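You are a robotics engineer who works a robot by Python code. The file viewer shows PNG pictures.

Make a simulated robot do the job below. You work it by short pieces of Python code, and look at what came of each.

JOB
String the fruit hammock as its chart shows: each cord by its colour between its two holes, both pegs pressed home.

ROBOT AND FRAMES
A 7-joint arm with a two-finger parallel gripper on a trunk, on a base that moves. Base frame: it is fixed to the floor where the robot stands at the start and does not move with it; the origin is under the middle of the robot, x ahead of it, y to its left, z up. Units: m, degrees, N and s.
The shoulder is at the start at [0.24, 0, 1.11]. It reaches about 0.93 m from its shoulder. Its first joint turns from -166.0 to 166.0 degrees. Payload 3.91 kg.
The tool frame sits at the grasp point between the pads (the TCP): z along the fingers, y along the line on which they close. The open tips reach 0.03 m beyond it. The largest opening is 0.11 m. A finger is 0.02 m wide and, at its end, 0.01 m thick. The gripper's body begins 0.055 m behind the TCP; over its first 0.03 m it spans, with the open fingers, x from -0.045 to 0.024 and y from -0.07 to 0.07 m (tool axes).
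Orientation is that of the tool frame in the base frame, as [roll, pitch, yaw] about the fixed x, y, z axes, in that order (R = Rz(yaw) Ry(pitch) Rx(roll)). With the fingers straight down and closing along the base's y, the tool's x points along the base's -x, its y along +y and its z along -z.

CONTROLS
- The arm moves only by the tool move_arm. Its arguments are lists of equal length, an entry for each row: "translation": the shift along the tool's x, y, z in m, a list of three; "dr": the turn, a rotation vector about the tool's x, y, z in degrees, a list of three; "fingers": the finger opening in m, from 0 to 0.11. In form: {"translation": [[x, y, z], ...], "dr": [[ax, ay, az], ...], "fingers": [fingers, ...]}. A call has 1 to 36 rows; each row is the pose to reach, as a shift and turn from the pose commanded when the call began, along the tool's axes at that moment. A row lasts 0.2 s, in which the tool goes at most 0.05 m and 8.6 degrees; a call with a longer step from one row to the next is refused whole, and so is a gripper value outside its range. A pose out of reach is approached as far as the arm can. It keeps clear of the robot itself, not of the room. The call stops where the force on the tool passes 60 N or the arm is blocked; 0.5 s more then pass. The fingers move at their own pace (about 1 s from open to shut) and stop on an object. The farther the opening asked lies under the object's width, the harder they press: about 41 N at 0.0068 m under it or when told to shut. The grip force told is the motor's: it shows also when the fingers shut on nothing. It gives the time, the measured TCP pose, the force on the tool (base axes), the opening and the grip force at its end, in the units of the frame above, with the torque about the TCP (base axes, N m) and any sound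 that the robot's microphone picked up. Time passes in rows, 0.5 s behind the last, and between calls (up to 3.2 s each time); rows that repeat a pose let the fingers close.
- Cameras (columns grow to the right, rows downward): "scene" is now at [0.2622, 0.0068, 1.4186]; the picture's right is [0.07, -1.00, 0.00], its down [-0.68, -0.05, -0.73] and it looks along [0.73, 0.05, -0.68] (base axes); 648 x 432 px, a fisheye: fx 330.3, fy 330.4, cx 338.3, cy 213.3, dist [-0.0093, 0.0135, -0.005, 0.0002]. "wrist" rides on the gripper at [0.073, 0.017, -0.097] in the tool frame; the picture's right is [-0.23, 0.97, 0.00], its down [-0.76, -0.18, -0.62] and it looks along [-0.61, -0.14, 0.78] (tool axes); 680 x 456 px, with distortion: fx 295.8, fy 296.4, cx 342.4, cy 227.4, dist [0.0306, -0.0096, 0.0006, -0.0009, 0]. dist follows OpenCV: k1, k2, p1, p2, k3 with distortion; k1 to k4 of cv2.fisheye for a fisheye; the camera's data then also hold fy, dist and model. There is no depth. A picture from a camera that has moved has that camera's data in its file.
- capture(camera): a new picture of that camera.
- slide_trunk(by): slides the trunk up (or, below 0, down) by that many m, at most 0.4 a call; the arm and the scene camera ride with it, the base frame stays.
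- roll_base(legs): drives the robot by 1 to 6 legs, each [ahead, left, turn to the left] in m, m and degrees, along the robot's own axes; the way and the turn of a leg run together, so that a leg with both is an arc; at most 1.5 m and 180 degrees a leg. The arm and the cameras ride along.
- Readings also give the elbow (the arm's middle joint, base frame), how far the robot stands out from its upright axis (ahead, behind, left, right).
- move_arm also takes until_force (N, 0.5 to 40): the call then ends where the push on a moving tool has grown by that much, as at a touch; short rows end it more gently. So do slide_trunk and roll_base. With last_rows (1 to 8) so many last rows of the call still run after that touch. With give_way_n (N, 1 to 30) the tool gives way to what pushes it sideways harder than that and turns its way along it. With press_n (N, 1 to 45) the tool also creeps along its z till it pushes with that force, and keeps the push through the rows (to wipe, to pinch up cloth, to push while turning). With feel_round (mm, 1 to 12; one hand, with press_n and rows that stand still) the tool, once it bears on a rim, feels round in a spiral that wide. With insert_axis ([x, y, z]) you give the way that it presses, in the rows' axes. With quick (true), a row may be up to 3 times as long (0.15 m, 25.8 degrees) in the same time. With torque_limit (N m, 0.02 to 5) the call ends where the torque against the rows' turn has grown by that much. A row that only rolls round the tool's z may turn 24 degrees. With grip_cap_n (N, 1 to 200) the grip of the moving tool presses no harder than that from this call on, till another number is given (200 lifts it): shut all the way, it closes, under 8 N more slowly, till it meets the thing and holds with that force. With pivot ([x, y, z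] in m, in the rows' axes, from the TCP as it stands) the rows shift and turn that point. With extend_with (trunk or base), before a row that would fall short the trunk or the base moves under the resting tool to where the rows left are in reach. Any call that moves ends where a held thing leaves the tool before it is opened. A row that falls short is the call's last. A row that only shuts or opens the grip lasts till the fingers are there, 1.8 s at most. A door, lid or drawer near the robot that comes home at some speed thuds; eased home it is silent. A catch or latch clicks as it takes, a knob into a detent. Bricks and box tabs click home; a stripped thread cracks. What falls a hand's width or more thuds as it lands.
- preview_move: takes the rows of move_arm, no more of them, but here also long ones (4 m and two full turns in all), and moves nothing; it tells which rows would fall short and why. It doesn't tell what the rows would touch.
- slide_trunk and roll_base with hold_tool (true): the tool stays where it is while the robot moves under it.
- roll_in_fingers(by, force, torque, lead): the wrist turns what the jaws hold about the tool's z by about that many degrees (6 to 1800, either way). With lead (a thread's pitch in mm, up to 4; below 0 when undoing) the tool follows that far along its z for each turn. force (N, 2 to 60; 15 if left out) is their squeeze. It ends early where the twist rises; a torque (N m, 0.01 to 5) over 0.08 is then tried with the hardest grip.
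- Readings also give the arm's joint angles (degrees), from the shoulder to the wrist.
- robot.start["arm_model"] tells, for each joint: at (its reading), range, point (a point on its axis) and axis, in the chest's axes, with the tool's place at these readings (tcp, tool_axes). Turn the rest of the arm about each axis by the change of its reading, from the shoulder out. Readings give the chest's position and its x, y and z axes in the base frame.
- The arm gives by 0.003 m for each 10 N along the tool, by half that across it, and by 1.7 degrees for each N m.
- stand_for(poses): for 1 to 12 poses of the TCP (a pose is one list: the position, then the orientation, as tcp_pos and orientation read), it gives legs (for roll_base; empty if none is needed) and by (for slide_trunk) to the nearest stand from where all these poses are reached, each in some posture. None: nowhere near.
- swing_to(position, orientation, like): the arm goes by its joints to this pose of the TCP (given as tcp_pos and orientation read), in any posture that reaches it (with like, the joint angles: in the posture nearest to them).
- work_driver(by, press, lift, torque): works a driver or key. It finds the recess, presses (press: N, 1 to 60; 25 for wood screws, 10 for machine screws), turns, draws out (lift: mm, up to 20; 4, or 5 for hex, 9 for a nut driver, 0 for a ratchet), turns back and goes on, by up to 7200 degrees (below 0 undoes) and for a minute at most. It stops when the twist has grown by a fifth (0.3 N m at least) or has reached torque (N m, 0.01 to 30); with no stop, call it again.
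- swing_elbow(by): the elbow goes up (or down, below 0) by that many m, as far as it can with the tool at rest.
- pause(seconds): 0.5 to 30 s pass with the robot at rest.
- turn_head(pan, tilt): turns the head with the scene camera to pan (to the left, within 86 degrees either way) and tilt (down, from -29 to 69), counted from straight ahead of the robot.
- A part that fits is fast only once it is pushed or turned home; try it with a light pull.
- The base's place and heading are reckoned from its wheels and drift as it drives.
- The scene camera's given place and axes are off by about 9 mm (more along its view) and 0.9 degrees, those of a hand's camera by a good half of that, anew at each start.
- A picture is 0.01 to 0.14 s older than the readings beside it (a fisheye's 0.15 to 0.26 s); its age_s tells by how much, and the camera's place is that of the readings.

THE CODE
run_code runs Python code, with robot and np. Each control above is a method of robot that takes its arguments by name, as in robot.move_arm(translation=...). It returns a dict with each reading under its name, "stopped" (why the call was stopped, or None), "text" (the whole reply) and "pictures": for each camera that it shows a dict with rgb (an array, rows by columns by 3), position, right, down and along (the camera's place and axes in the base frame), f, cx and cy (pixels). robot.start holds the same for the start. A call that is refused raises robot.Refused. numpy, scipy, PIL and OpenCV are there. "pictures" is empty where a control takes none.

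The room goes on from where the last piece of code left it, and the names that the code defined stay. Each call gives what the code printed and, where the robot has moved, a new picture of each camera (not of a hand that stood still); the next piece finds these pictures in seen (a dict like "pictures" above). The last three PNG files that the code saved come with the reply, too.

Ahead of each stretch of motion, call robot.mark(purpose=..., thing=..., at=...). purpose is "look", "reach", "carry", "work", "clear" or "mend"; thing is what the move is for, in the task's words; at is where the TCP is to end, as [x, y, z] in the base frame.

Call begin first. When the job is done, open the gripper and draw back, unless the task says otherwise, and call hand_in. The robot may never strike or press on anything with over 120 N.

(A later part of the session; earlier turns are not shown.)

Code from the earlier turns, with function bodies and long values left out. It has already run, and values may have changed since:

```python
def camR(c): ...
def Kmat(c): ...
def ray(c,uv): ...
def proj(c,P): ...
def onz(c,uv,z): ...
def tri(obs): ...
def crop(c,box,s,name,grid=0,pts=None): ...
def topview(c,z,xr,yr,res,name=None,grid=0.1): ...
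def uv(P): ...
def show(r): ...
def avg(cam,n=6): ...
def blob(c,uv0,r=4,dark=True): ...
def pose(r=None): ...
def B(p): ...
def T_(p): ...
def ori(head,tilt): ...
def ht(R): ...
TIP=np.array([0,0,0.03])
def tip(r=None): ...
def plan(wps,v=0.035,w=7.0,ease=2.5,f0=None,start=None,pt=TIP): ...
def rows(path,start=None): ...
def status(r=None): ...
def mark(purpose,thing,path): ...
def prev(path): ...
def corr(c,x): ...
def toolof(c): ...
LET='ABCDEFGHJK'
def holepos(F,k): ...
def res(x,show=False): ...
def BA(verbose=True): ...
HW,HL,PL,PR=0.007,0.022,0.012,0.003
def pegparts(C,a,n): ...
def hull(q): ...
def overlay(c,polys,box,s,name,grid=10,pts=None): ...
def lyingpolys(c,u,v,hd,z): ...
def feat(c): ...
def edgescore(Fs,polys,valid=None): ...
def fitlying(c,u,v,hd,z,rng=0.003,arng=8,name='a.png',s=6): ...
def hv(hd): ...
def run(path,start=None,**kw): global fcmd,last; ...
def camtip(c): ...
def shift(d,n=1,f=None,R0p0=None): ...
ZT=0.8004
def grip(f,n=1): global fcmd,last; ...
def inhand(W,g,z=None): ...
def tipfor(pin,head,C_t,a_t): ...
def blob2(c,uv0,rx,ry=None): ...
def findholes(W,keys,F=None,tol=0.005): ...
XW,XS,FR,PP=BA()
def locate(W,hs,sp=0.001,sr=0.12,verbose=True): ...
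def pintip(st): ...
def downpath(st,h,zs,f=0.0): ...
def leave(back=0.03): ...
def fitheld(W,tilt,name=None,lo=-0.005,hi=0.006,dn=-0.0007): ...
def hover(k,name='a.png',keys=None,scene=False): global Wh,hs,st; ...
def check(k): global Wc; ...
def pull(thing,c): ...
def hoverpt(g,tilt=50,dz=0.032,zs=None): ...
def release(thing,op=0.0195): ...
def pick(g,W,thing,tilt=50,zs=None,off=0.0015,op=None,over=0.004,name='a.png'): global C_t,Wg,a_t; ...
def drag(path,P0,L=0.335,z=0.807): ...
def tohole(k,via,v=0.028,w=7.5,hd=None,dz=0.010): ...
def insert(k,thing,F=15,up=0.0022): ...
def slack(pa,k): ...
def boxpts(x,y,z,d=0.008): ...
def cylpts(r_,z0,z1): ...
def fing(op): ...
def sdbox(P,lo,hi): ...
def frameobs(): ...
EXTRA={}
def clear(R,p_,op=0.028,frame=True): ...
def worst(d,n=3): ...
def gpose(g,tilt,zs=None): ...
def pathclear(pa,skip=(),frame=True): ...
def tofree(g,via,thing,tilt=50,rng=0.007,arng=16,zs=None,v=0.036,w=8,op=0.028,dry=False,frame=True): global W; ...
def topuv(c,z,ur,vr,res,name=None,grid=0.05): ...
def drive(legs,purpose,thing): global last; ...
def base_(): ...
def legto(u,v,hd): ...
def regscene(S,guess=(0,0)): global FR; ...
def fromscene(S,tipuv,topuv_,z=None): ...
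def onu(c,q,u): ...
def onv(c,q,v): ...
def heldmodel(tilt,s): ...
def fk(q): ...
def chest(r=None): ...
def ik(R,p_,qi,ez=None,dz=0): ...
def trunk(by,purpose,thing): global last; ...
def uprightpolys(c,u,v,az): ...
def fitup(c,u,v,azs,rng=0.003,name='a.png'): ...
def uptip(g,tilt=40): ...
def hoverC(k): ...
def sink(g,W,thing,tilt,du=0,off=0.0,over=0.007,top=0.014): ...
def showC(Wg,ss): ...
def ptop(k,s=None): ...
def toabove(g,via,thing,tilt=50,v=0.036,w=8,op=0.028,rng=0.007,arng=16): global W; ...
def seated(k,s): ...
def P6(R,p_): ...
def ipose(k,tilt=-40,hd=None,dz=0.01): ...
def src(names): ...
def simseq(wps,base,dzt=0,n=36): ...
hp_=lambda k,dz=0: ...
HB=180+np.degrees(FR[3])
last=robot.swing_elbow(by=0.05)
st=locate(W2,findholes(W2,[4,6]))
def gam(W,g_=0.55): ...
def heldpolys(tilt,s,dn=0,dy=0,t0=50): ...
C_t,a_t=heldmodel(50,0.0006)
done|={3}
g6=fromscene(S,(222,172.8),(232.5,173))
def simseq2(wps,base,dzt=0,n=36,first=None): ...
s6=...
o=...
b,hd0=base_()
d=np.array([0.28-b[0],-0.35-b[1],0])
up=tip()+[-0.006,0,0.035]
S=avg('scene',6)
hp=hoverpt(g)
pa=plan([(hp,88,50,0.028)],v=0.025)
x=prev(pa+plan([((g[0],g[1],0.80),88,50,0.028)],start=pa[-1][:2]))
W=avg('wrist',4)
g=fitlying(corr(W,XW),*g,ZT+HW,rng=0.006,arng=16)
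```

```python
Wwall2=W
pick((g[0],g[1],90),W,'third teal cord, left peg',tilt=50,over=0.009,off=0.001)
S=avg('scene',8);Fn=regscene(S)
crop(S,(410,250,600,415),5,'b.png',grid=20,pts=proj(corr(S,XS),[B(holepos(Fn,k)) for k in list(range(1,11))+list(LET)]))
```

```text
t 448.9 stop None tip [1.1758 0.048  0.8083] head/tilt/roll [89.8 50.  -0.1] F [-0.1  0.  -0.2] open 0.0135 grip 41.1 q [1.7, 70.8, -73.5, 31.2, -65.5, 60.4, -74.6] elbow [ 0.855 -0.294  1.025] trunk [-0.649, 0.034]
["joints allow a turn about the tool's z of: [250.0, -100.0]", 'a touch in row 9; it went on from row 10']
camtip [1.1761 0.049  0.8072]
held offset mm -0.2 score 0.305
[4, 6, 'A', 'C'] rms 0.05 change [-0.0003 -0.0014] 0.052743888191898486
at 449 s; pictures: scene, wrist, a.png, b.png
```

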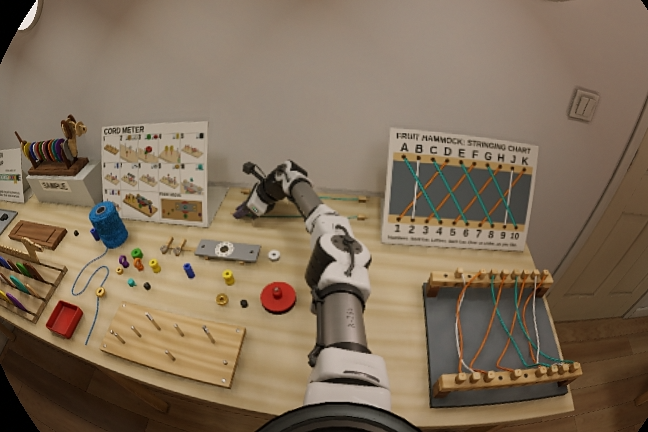

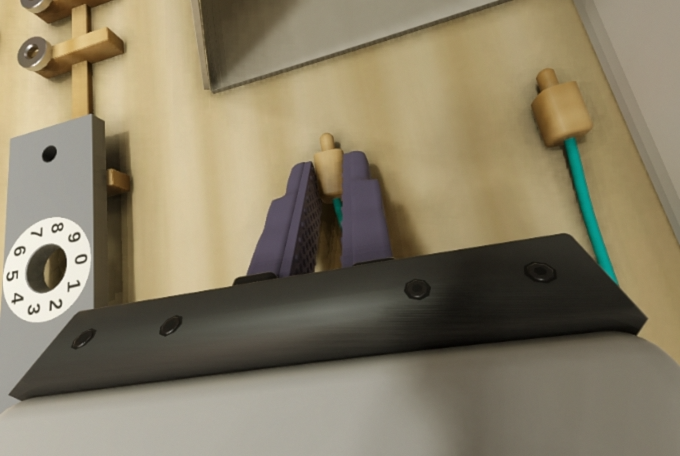

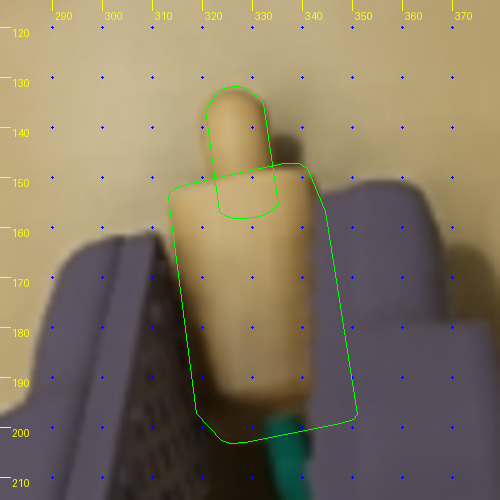

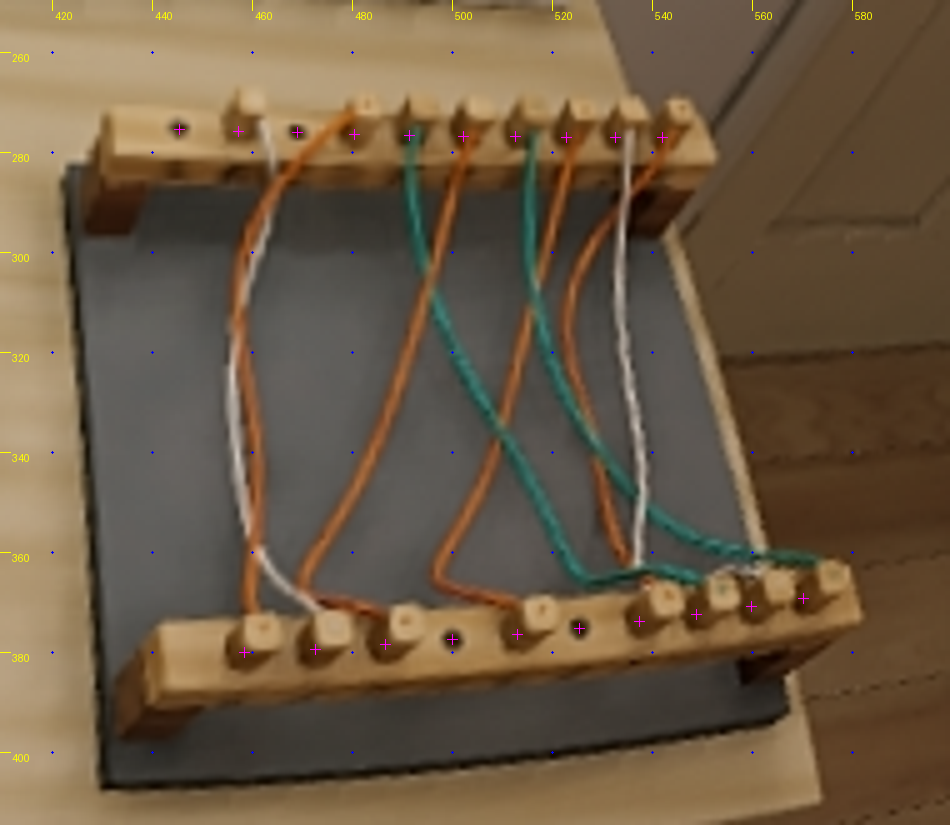

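```python
FR=Fn;HB=180+np.degrees(FR[3]);HC=HB-180
b,hd0=base_();d=np.array([0.08-b[0],-0.455-b[1],0])
pa=plan([((1.174,0.035,0.87),90,48,0),((1.165,-0.03,0.99),92,40,0),((1.125,-0.13,1.08),100,28,0),((1.07,-0.20,1.105),112,14,0),((1.0,-0.225,1.112),125,2,0)],v=0.03)
pathclear(pa[1:]);x=prev(pa)
pd=[(pa[-1][0],pa[-1][1]+B(d)*s_,0) for s_ in np.linspace(0,1,8)]
R1,p1=pd[-1][:2]
tp,tl=tipfor(holepos(FR,'C')+[0,0,0.019],HB,C_t,a_t)
viaC=[((0.78,-0.39,1.122),140,-10),((0.84,-0.505,1.118),162,-25),((0.94,-0.56,1.0),HB,None)]
pc=plan([(p_,h_,tl if t__ is None else t__,0) for p_,h_,t__ in viaC]+[(tp+[0,0,0.014],HB,tl,0),(tp,HB,tl,0)],v=0.028,w=7.5,start=(R1,p1))
al=pa+pd+pc;print(np.c_[drag(al,(1.211,-0.30)),[T_(p_+R_@TIP) for R_,p_,f in al[1:]]].round(3)[::2])
```

```text
clear [('table', 0.052), ('plate', 0.052), ('wall', 0.073), ('meterchart', 0.078)]
20 every row is in reach
[[ 1.21  -0.286  1.175  0.044  0.831]
 [ 1.21  -0.286  1.173  0.03   0.885]
 [ 1.21  -0.286  1.17   0.005  0.937]
 [ 1.21  -0.286  1.166 -0.026  0.985]
 [ 1.21  -0.286  1.155 -0.064  1.029]
 [ 1.21  -0.286  1.137 -0.106  1.065]
 [ 1.21  -0.286  1.111 -0.154  1.09 ]
 [ 1.202 -0.281  1.072 -0.198  1.105]
 [ 1.156 -0.262  1.022 -0.221  1.111]
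 [ 1.135 -0.256  1.    -0.225  1.112]
 [ 1.11  -0.253  0.972 -0.24   1.112]
 [ 1.054 -0.254  0.916 -0.27   1.112]
 [ 0.995 -0.266  0.861 -0.3    1.112]
 [ 0.936 -0.284  0.805 -0.33   1.112]
 [ 0.911 -0.294  0.793 -0.347  1.116]
 [ 0.868 -0.321  0.78  -0.394  1.122]
 [ 0.851 -0.343  0.798 -0.447  1.121]
 [ 0.843 -0.372  0.829 -0.494  1.119]
 [ 0.843 -0.381  0.868 -0.526  1.1  ]
 [ 0.843 -0.381  0.901 -0.544  1.06 ]
 [ 0.843 -0.381  0.93  -0.556  1.016]
 [ 0.843 -0.381  0.96  -0.567  0.971]
 [ 0.843 -0.381  0.971 -0.57   0.932]]
at 449 s; pictures: scene, wrist
```

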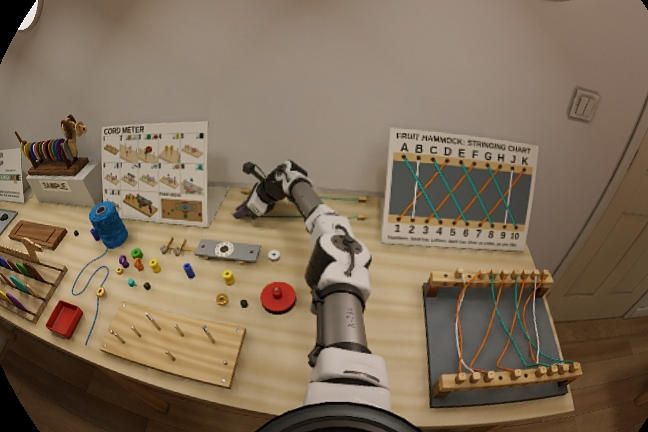

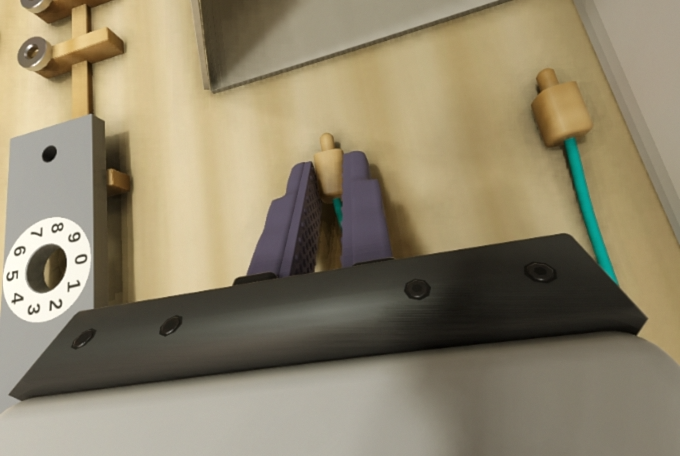

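```python
assert x['text']=='every row is in reach'
mark('carry','third teal cord peg to hole C',pa);run(pa)
drive([legto(0.08,-0.455,hd0)],'carry','third teal cord peg to hole C')
S=avg('scene',8);Fn=regscene(S)
crop(S,(230,90,540,340),4,'b.png',grid=20,pts=proj(corr(S,XS),[B(holepos(Fn,k)) for k in list(range(1,11))+list(LET)]))
```

```text
t 453.2 stop None tip [ 0.9993 -0.2261  1.1111] head/tilt/roll [125.2   1.9   0.1] F [ 0.7 -0.  -0.1] open 0.0135 grip 41.1 q [41.6, 107.1, -74.0, 94.1, -69.5, 102.9, -64.2] elbow [ 0.802 -0.522  1.248] trunk [-0.649, 0.034]
["joints allow a turn about the tool's z of: [240.0, -110.0]"]
t 455.3 stop None tip [ 0.8034 -0.3296  1.1109] head/tilt/roll [125.6   2.    0.2] F [-0.3  0.5  0.3] open 0.0135 grip 40.4 q [41.6, 107.0, -74.1, 94.1, -69.5, 102.8, -64.2] elbow [ 0.612 -0.622  1.248] trunk [-0.649, 0.034]
base [ 0.0812 -0.4594  0.    ] 20.2
[4, 6, 'A', 'C'] rms 0.84 change [0.0014 0.0007] -0.22405492378840683
at 456 s; pictures: scene, wrist, b.png
```

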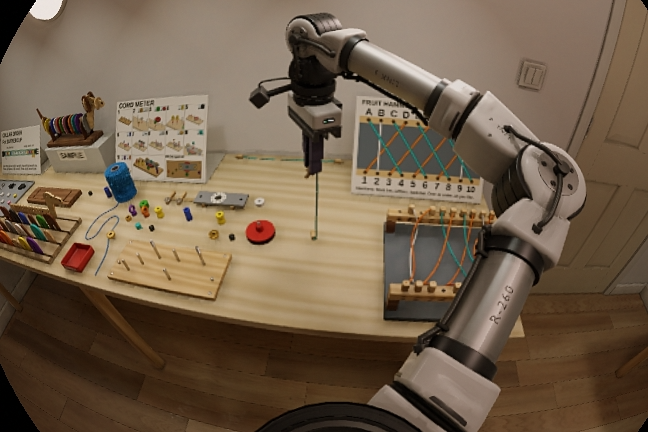

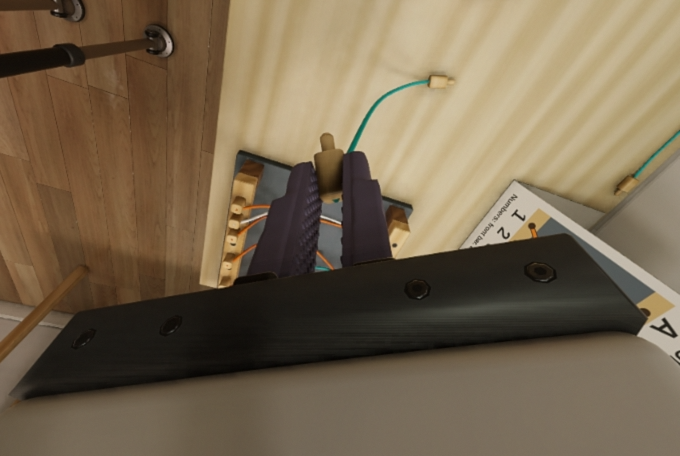

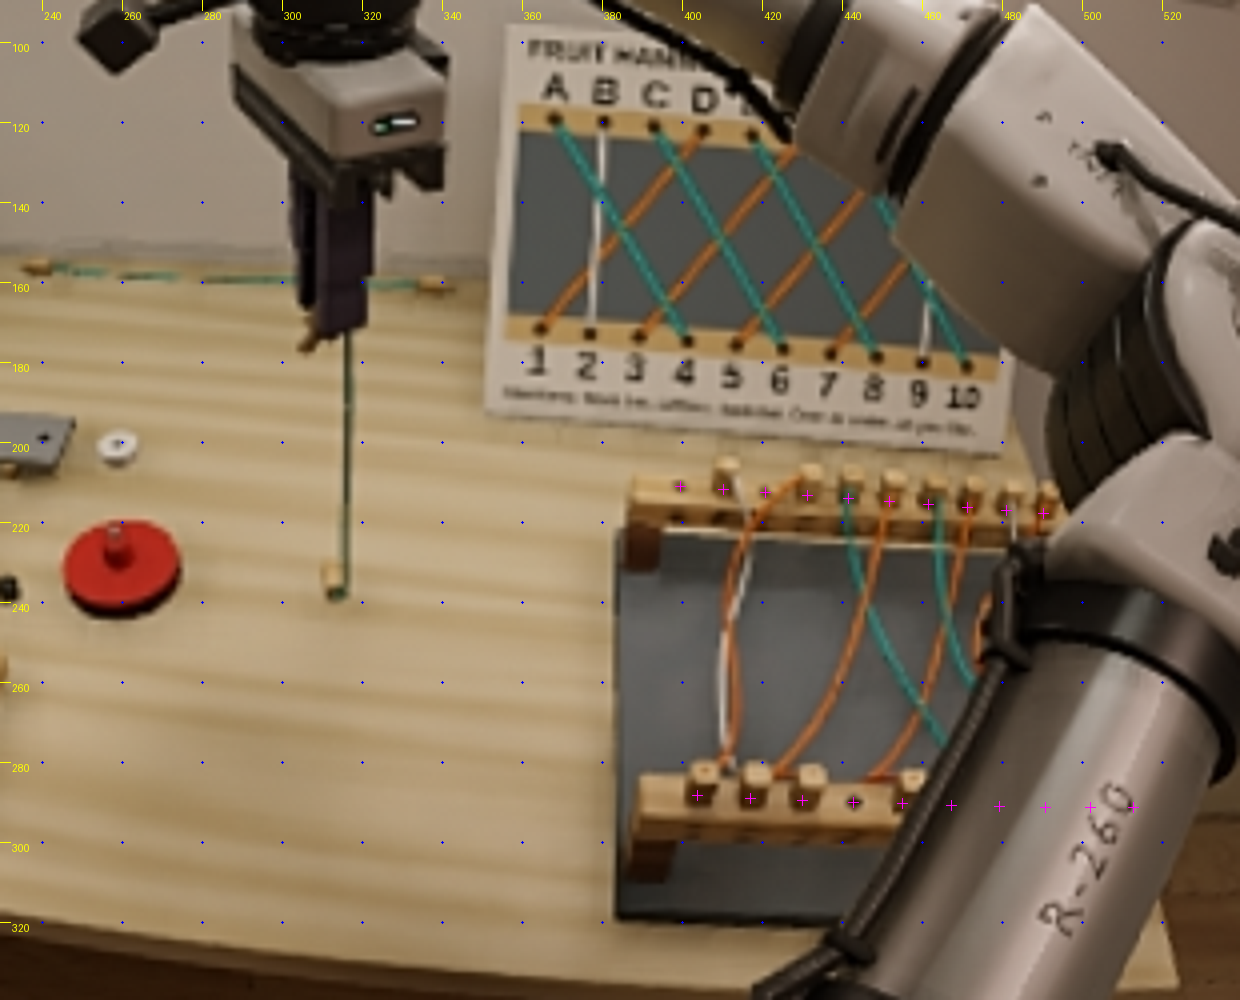

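```python
done|={6};Fn=regscene(S);done-={6};FR=Fn;HB=180+np.degrees(FR[3]);HC=HB-180
P0=uv(onz(corr(S,XS),[(313.5,238)],ZT+HW))[0];print(P0)
viaC=[((0.778,-0.395,1.122),140,-10),((0.838,-0.515,1.118),162,-25),((0.94,-0.562,1.0),HB,None)]
pa=tohole('C',viaC,dz=0.019,v=0.028);print(drag(pa,P0)[::3].round(3));pathclear(pa);x=prev(pa);assert x['text']=='every row is in reach'
mark('carry','third teal cord peg to hole C',pa);run(pa)
hover('C');S=avg('scene',4);crop(S,(250,150,530,330),4,'b.png',grid=20)
```

```text
[4, 'A', 'C'] rms 0.26 change [ 0.0007 -0.    ] -0.13454045204038015
[ 0.9165 -0.2978  0.8074]
[[ 0.913 -0.299]
 [ 0.856 -0.338]
 [ 0.84  -0.381]
 [ 0.84  -0.391]
 [ 0.84  -0.391]
 [ 0.84  -0.391]]
clear [('pegB', 0.032), ('pegD', 0.032), ('pegE', 0.041), ('farbar', 0.053)]
19 every row is in reach
t 459.9 stop None tip [ 0.9724 -0.5727  0.9264] head/tilt/roll [-177.2  -39.7    0. ] F [-0.6  0.7 -0.1] open 0.0135 grip 40.9 q [68.6, 80.9, -86.4, 99.0, -120.3, 61.2, -144.5] elbow [ 0.506 -0.747  1.079] trunk [-0.649, 0.034]
["joints allow a turn about the tool's z of: [360.0, -50.0]"]
locate ['A', 'C'] shift mm [-0.9 -0.4 -0.6] rot [ 0.02  0.02 -0.02] rms px 0.14
pin-hole mm [-1.2 -1.  18.6] axis [-0.005  0.    -1.   ]
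at 460 s; pictures: scene, wrist, a.png, b.png
```

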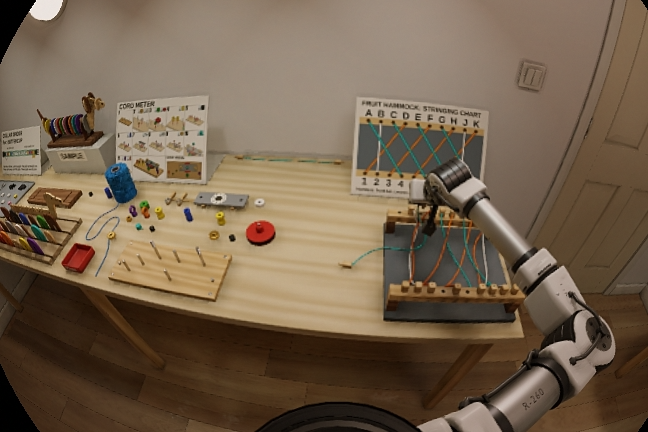

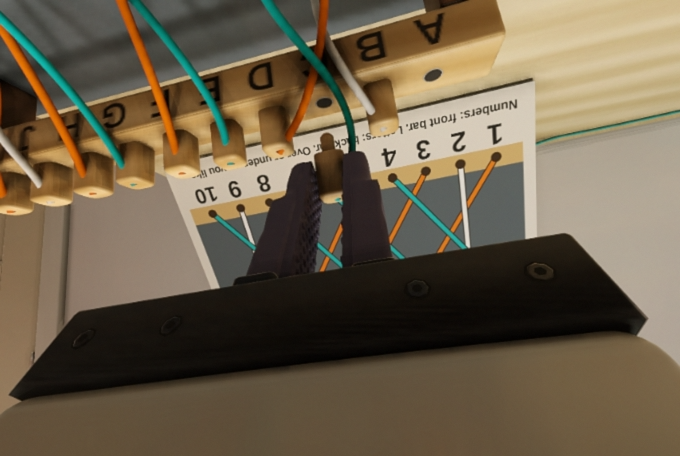

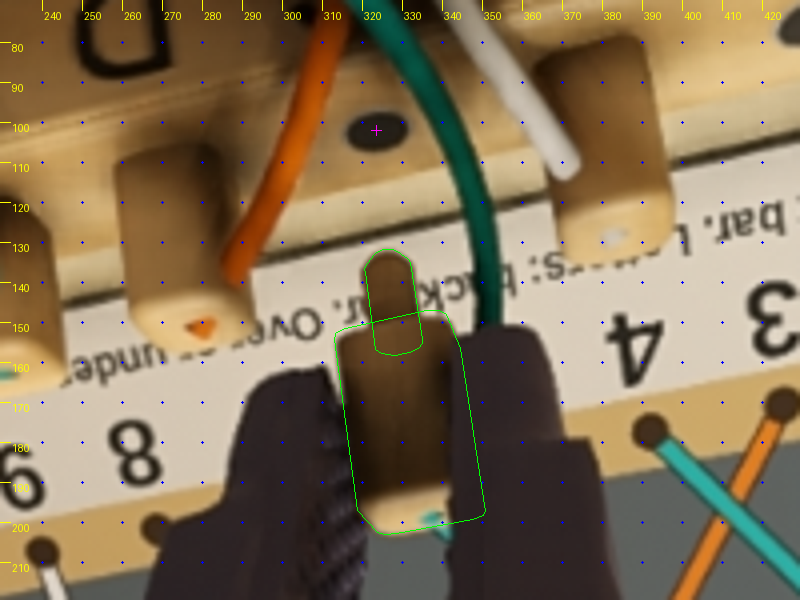

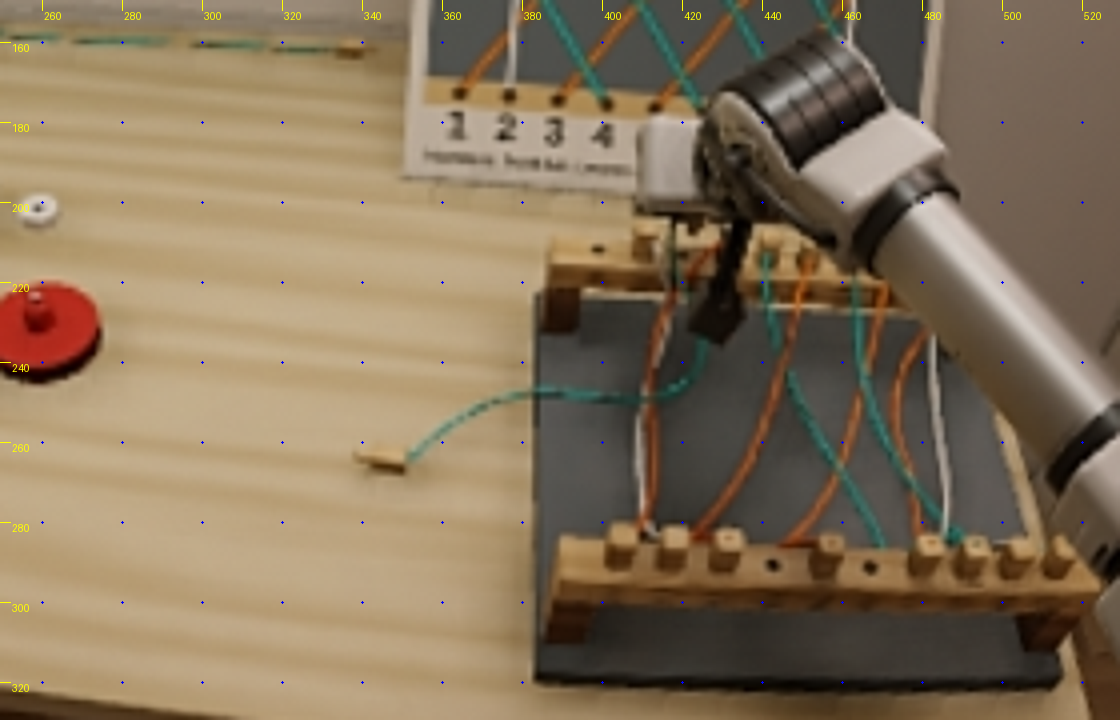

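```python
h=holepos(FR,'C')
pa=downpath(st,h,[0.013,0.007,0.004]);mark('carry','third teal cord peg to hole C',pa);run(pa,st)
hover('C')
```

```text
t 461.0 stop None tip [ 0.9726 -0.5725  0.9119] head/tilt/roll [-177.2  -39.7    0. ] F [ 0.2 -0.2 -0.2] open 0.0135 grip 41.0 q [68.5, 79.4, -87.1, 98.7, -121.8, 60.7, -144.5] elbow [ 0.506 -0.746  1.071] trunk [-0.649, 0.034]
["joints allow a turn about the tool's z of: [360.0, -60.0]"]
locate ['A'] shift mm [-1.2  0.6 -1.8] rot [-0.01  0.02  0.02] rms px 0.07
pin-hole mm [-0.3  0.4  3.7] axis [-0.004  0.001 -1.   ]
at 461 s; pictures: scene, wrist, a.png
```

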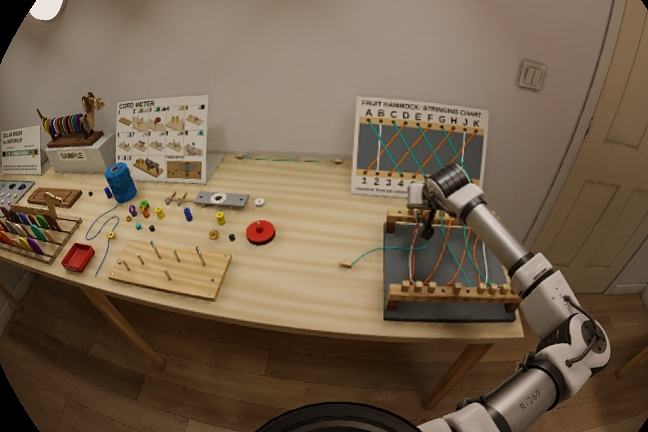

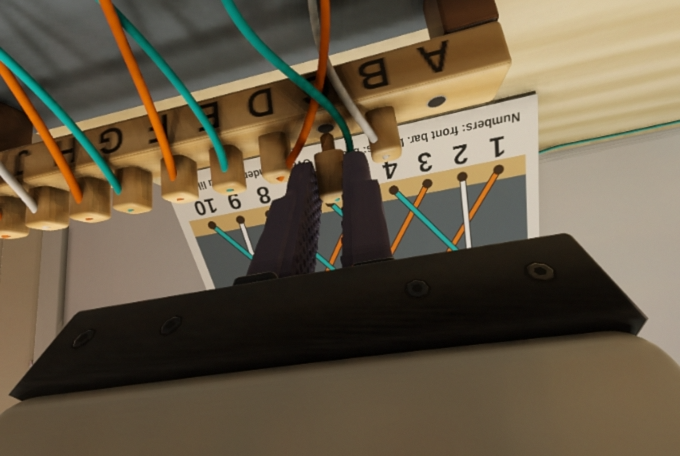

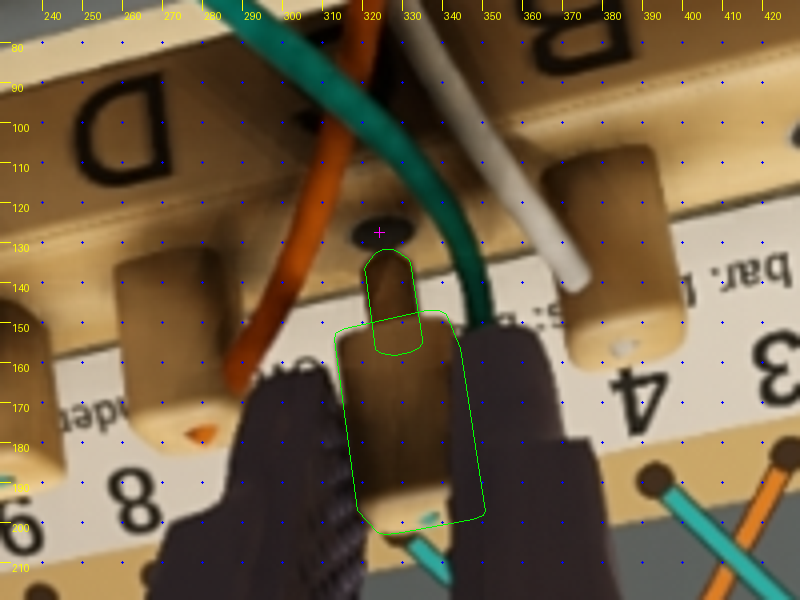

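```python
hs['C']=np.array([325.3,127.6]);st=locate(Wh,hs,sp=0.002);print(((pintip(st)-h)*1e3).round(1))
ok=insert('C','third teal cord peg into hole C',up=0.003);print(ok)
S=avg('scene',8);crop(S,(325,245,385,285),14,'b.png',grid=5)
```

```text
locate ['A', 'C'] shift mm [-2.2  0.3 -1.2] rot [ 0.01  0.01 -0.  ] rms px 0.04
[-1.3  0.1  4.2]
t 464.0 stop None tip [ 0.973  -0.5709  0.8943] head/tilt/roll [-177.4  -40.    -0. ] F [-2.1 -1.9 -0.4] open 0.0135 grip 41.0 q [68.4, 78.3, -88.7, 98.1, -123.7, 59.1, -143.8] elbow [ 0.505 -0.745  1.061] trunk [-0.65, 0.032]
["joints allow a turn about the tool's z of: [360.0, -60.0]", 'a touch in row 9; it went on from row 13', 'heard: snap']
locate ['A'] shift mm [-0.4  0.6 -0.4] rot [-0.    0.    0.01] rms px 0.03
pin-hole mm [  2.5   0.5 -13.7]
True
at 464 s; pictures: scene, wrist, a.png, b.png
```

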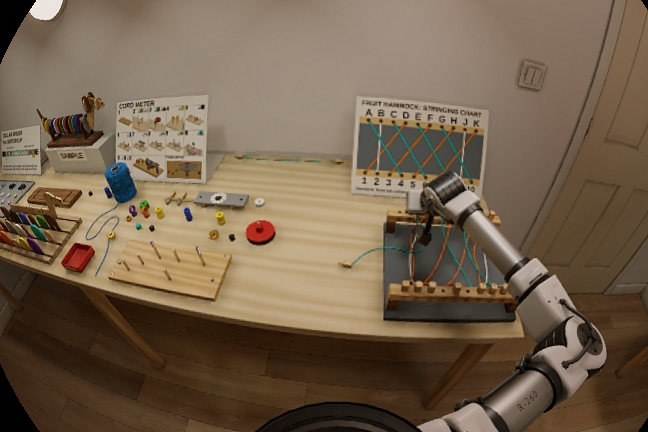

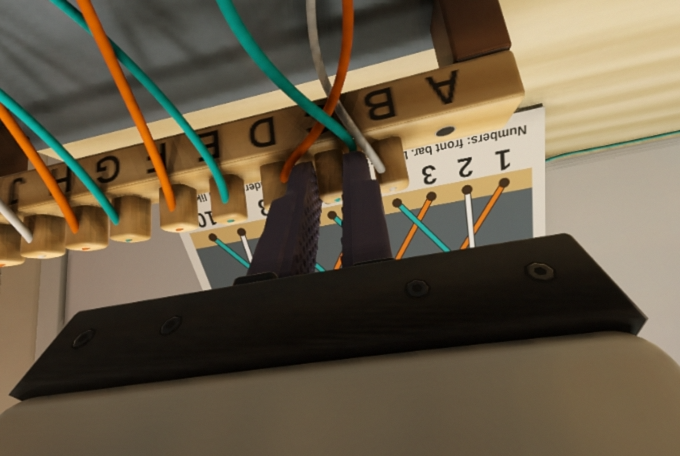

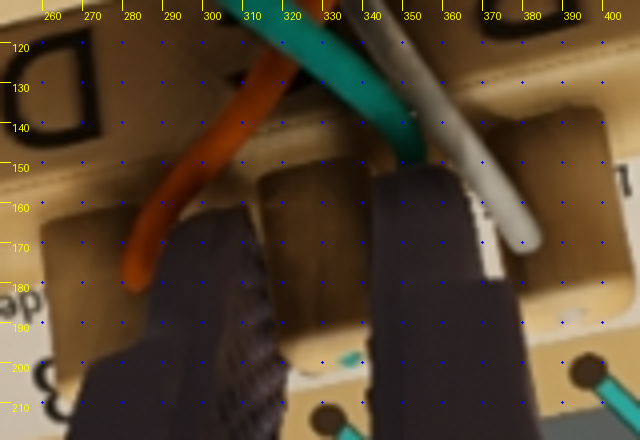

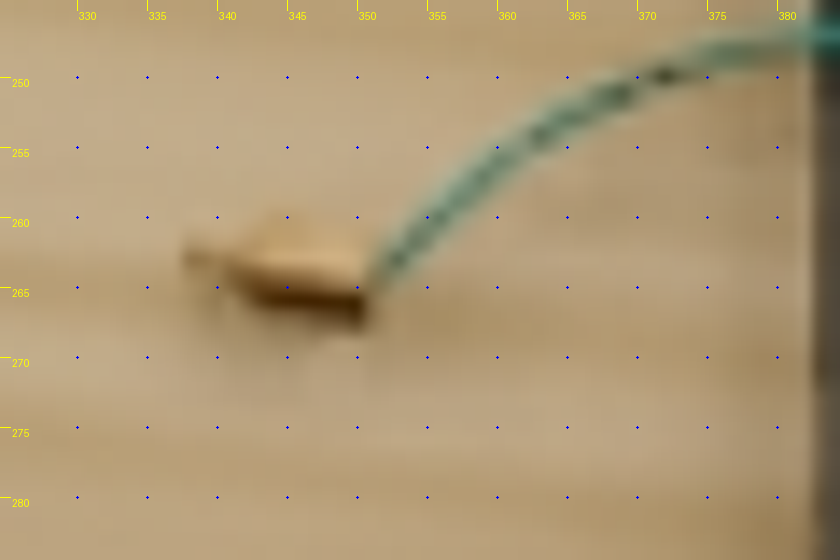

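```python
pull('third teal cord peg in hole C',0.0004);d=check('C')
```

```text
t 465.1 stop None tip [ 0.9731 -0.5708  0.8944] head/tilt/roll [-177.4  -39.8   -0.1] F [-2.  -2.1 -2.8] open 0.0135 grip 40.5 q [68.2, 78.5, -88.7, 98.1, -123.7, 59.3, -143.6] elbow [ 0.505 -0.749  1.06 ] trunk [-0.65, 0.032]
['mean force: [-1.52, -2.71, -2.85]', "joints allow a turn about the tool's z of: [360.0, -60.0]"]
locate ['A'] shift mm [-0.5  0.2 -1. ] rot [-0.01  0.01  0.01] rms px 0.04
pin-hole mm [  2.1   0.3 -13.3]
at 465 s; pictures: scene, wrist
```

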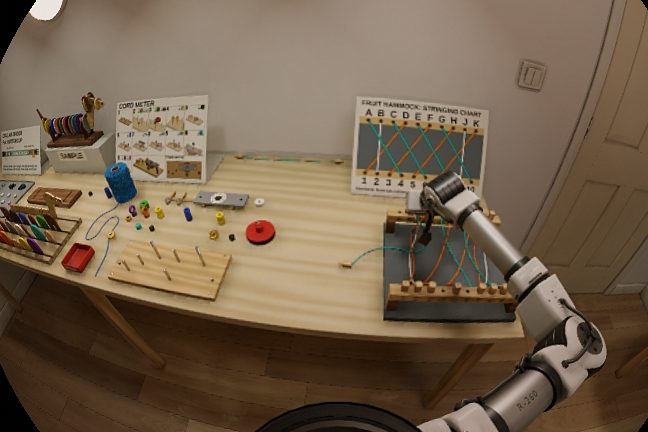

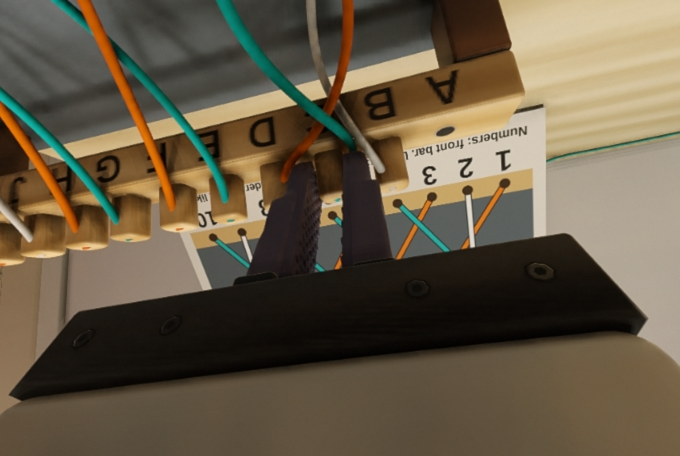

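```python
done|={'C'}
g=fromscene(S,(337.3,262.3),(351,264.3))
print(worst(clear(*gpose(g,50))))
release('third teal cord peg in hole C',0.0175)
via=[((0.92,-0.54,0.965),163,-22),((0.868,-0.46,0.965),120,18)]
g=tofree(g,via,'third teal cord, free peg')
S=avg('scene',4);crop(S,(350,170,560,340),5,'b.png',grid=20)
```

```text
len 0.034 [ 0.8443 -0.3947  0.8074] 87.61351584100665
[('board', 0.017), ('table', 0.028), ('post0', 0.035)]
t 466.1 stop None tip [ 0.973  -0.5706  0.8947] head/tilt/roll [-177.4  -39.8   -0.1] F [0.5 0.5 0.4] open 0.0176 grip 0.0 q [68.2, 78.5, -88.7, 98.1, -123.7, 59.3, -143.6] elbow [ 0.505 -0.749  1.06 ] trunk [-0.65, 0.032]
['mean force: [-0.34, -0.37, 0.36]', "joints allow a turn about the tool's z of: [360.0, -70.0]"]
clear [('nearbar', 0.035), ('post0', 0.035), ('peg1', 0.042), ('peg2', 0.044)]
22 every row is in reach
t 471.2 stop None tip [ 0.8473 -0.3976  0.8444] head/tilt/roll [87.8 50.2 -0.1] F [-0.9  0.2  1.1] open 0.0282 grip 0.0 q [65.2, 58.9, -80.3, 91.0, -76.3, 76.0, -65.6] elbow [ 0.499 -0.697  0.958] trunk [-0.65, 0.032]
["joints allow a turn about the tool's z of: [300.0, -100.0]"]
peg [ 0.8448 -0.3978 89.9548] score 0.906
at 471 s; pictures: scene, wrist, a.png, b.png
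```

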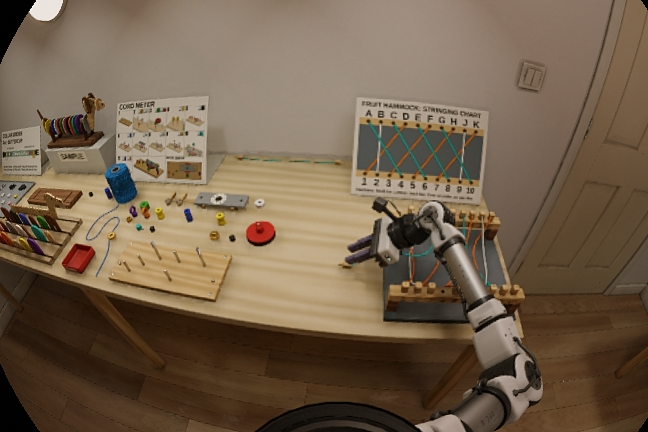

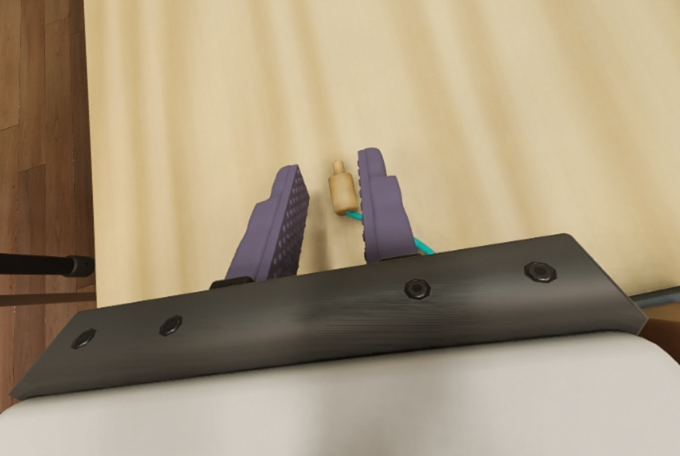

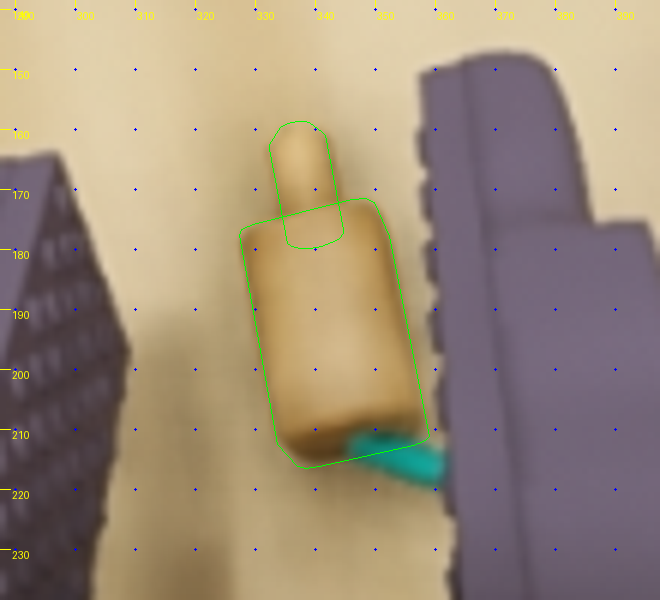

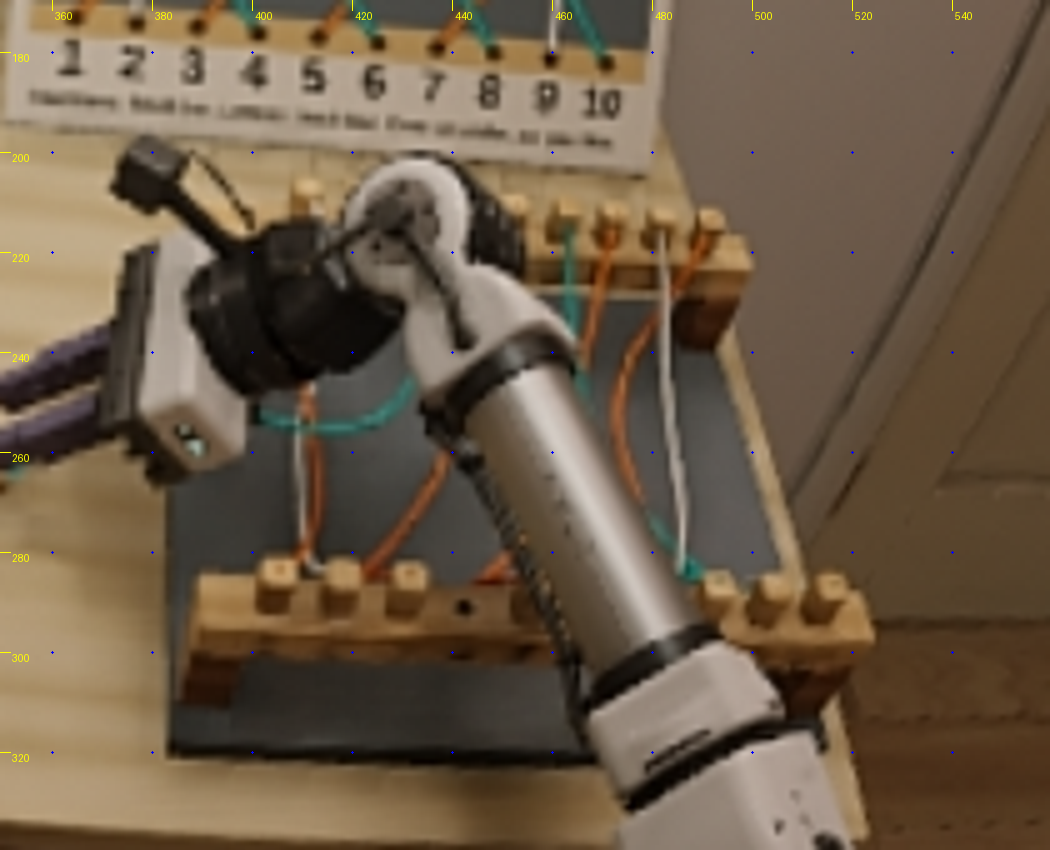

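```python
robot.mark(purpose='reach',thing='third teal cord, free peg',at=last['tcp_pos'])
last=robot.swing_elbow(by=0.08);status()
W=avg('wrist',4);g=fitlying(corr(W,XW),*g,ZT+HW,rng=0.003,arng=8,name=None)
pick(g,W,'third teal cord, free peg',tilt=50,over=0.009,off=0.0012)
```

```text
t 472.2 stop None tip [ 0.8474 -0.3978  0.8444] head/tilt/roll [87.6 50.   0. ] F [-0.4  0.8  1.6] open 0.0282 grip 0.0 q [65.9, 73.8, -94.8, 91.2, -59.6, 62.5, -71.0] elbow [ 0.512 -0.727  1.032] trunk [-0.65, 0.032]
peg [ 0.845  -0.397  89.8873] score 0.904
t 475.3 stop None tip [ 0.8447 -0.3959  0.8085] head/tilt/roll [89.8 50.1  0.3] F [-0.9 -0.5  0.6] open 0.0138 grip 40.9 q [64.3, 70.7, -96.2, 87.3, -60.7, 63.4, -76.0] elbow [ 0.522 -0.719  1.015] trunk [-0.65, 0.033]
["joints allow a turn about the tool's z of: [300.0, -100.0]", 'a touch in row 9; it went on from row 10']
camtip [ 0.8457 -0.3967  0.8062]
held offset mm -0.0 score 0.244
at 475 s; pictures: scene, wrist, a.png
```

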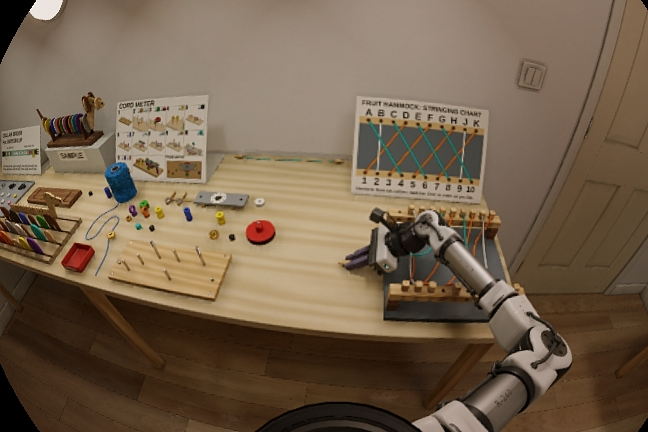

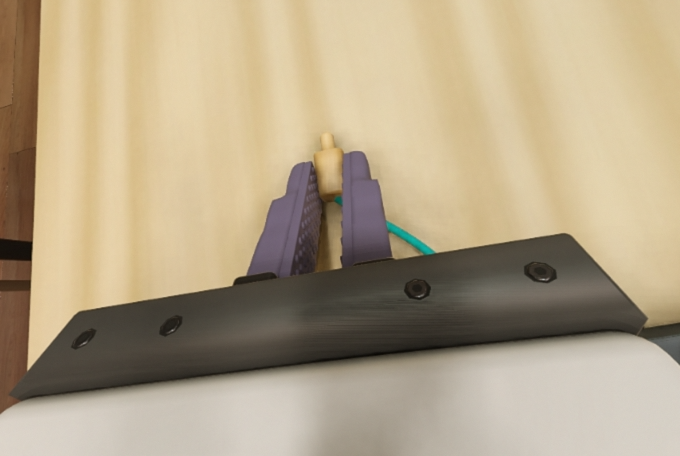

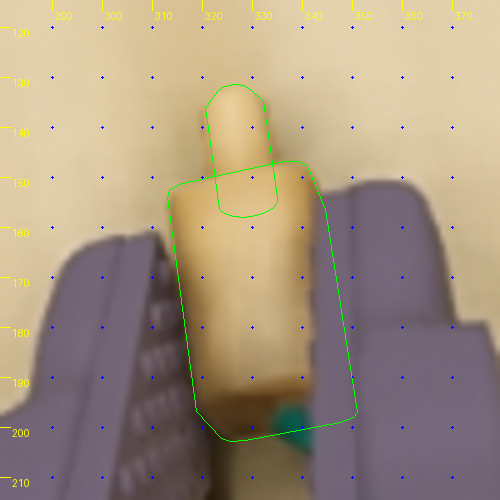

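```python
via=[((0.84,-0.398,0.88),91,46),((0.815,-0.435,1.01),112,22),((0.775,-0.54,1.06),150,-12),((0.745,-0.648,0.99),178,-36)]
pa=tohole(6,via,dz=0.019,v=0.031);slack(pa,'C');pathclear(pa[2:]);x=prev(pa+[(pa[-1][0],pa[-1][1]-[0,0,0.035],0)]);assert x['text']=='every row is in reach'
mark('carry','third teal cord peg to hole 6',pa);run(pa)
hover(6);S=avg('scene',4);crop(S,(350,170,560,340),5,'b.png',grid=20)
```

```text
max span 0.258
clear [('peg7', 0.032), ('peg5', 0.032), ('nearbar', 0.039), ('post0', 0.039)]
26 every row is in reach
t 480.7 stop None tip [ 0.7381 -0.6646  0.9269] head/tilt/roll [-177.3  -39.9   -0.1] F [-0.  -0.1 -0.4] open 0.0138 grip 41.0 q [110.9, 84.3, -92.6, 132.4, -113.3, 55.6, -152.3] elbow [ 0.249 -0.794  1.098] trunk [-0.65, 0.033]
["joints allow a turn about the tool's z of: [360.0, -30.0]"]
locate [4, 6] shift mm [-0.9  1.2 -0.7] rot [ 0.06  0.02 -0.02] rms px 0.16
pin-hole mm [ 1.4  2.  18.9] axis [-0.001 -0.002 -1.   ]
at 481 s; pictures: scene, wrist, a.png, b.png
```

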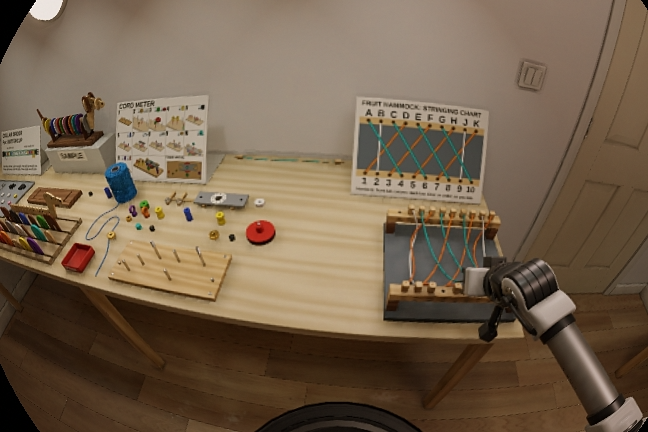

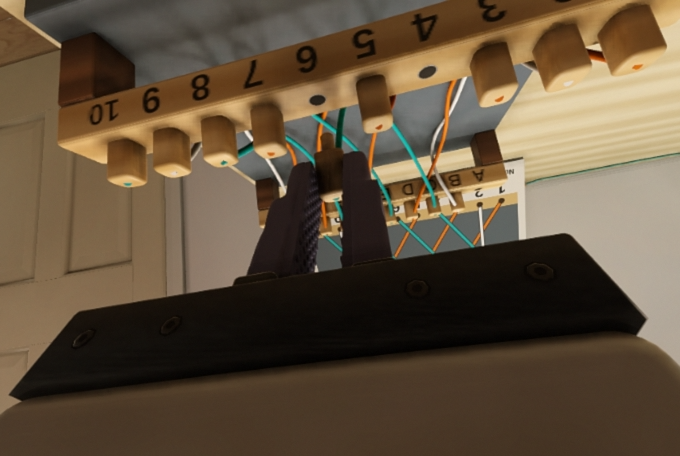

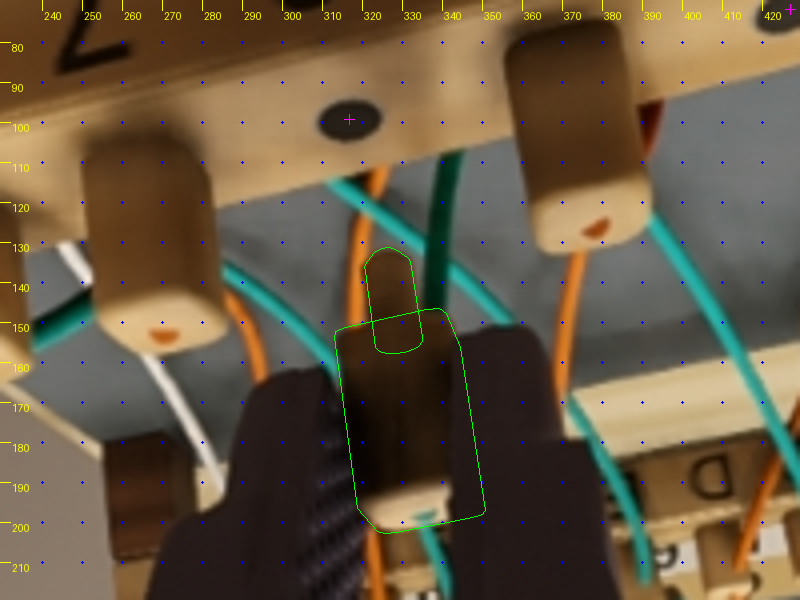

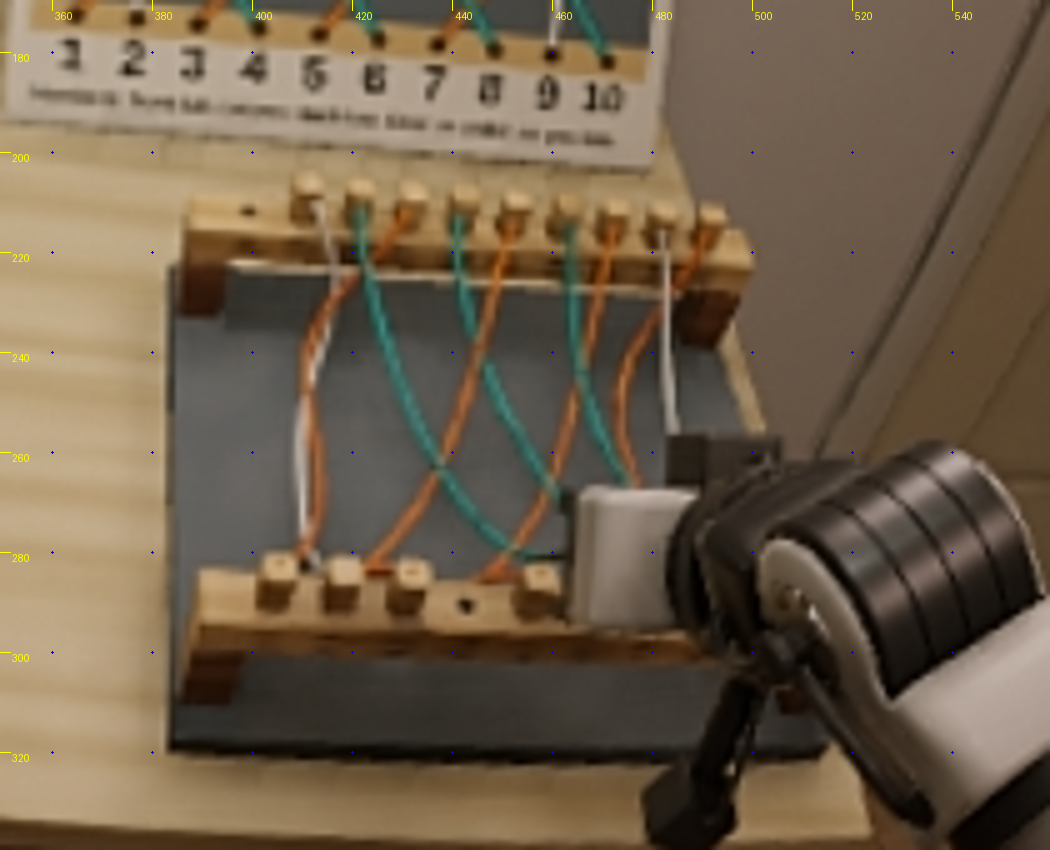

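```python
h=holepos(FR,6)
pa=downpath(st,h,[0.014,0.008,0.0055]);mark('carry','third teal cord peg to hole 6',pa);run(pa,st)
hover(6)
```

```text
t 481.6 stop None tip [ 0.7361 -0.6693  0.9141] head/tilt/roll [-177.3  -39.8   -0. ] F [-0.2  0.1 -0.3] open 0.0138 grip 41.3 q [111.7, 82.4, -94.4, 132.2, -115.3, 55.3, -153.3] elbow [ 0.242 -0.794  1.086] trunk [-0.65, 0.033]
["joints allow a turn about the tool's z of: [360.0, -30.0]"]
locate [4] shift mm [-0.2  2.2  0.2] rot [0.02 0.   0.01] rms px 0.06
pin-hole mm [ 0.2 -0.5  4.6] axis [-0.002 -0.002 -1.   ]
at 482 s; pictures: scene, wrist, a.png
```

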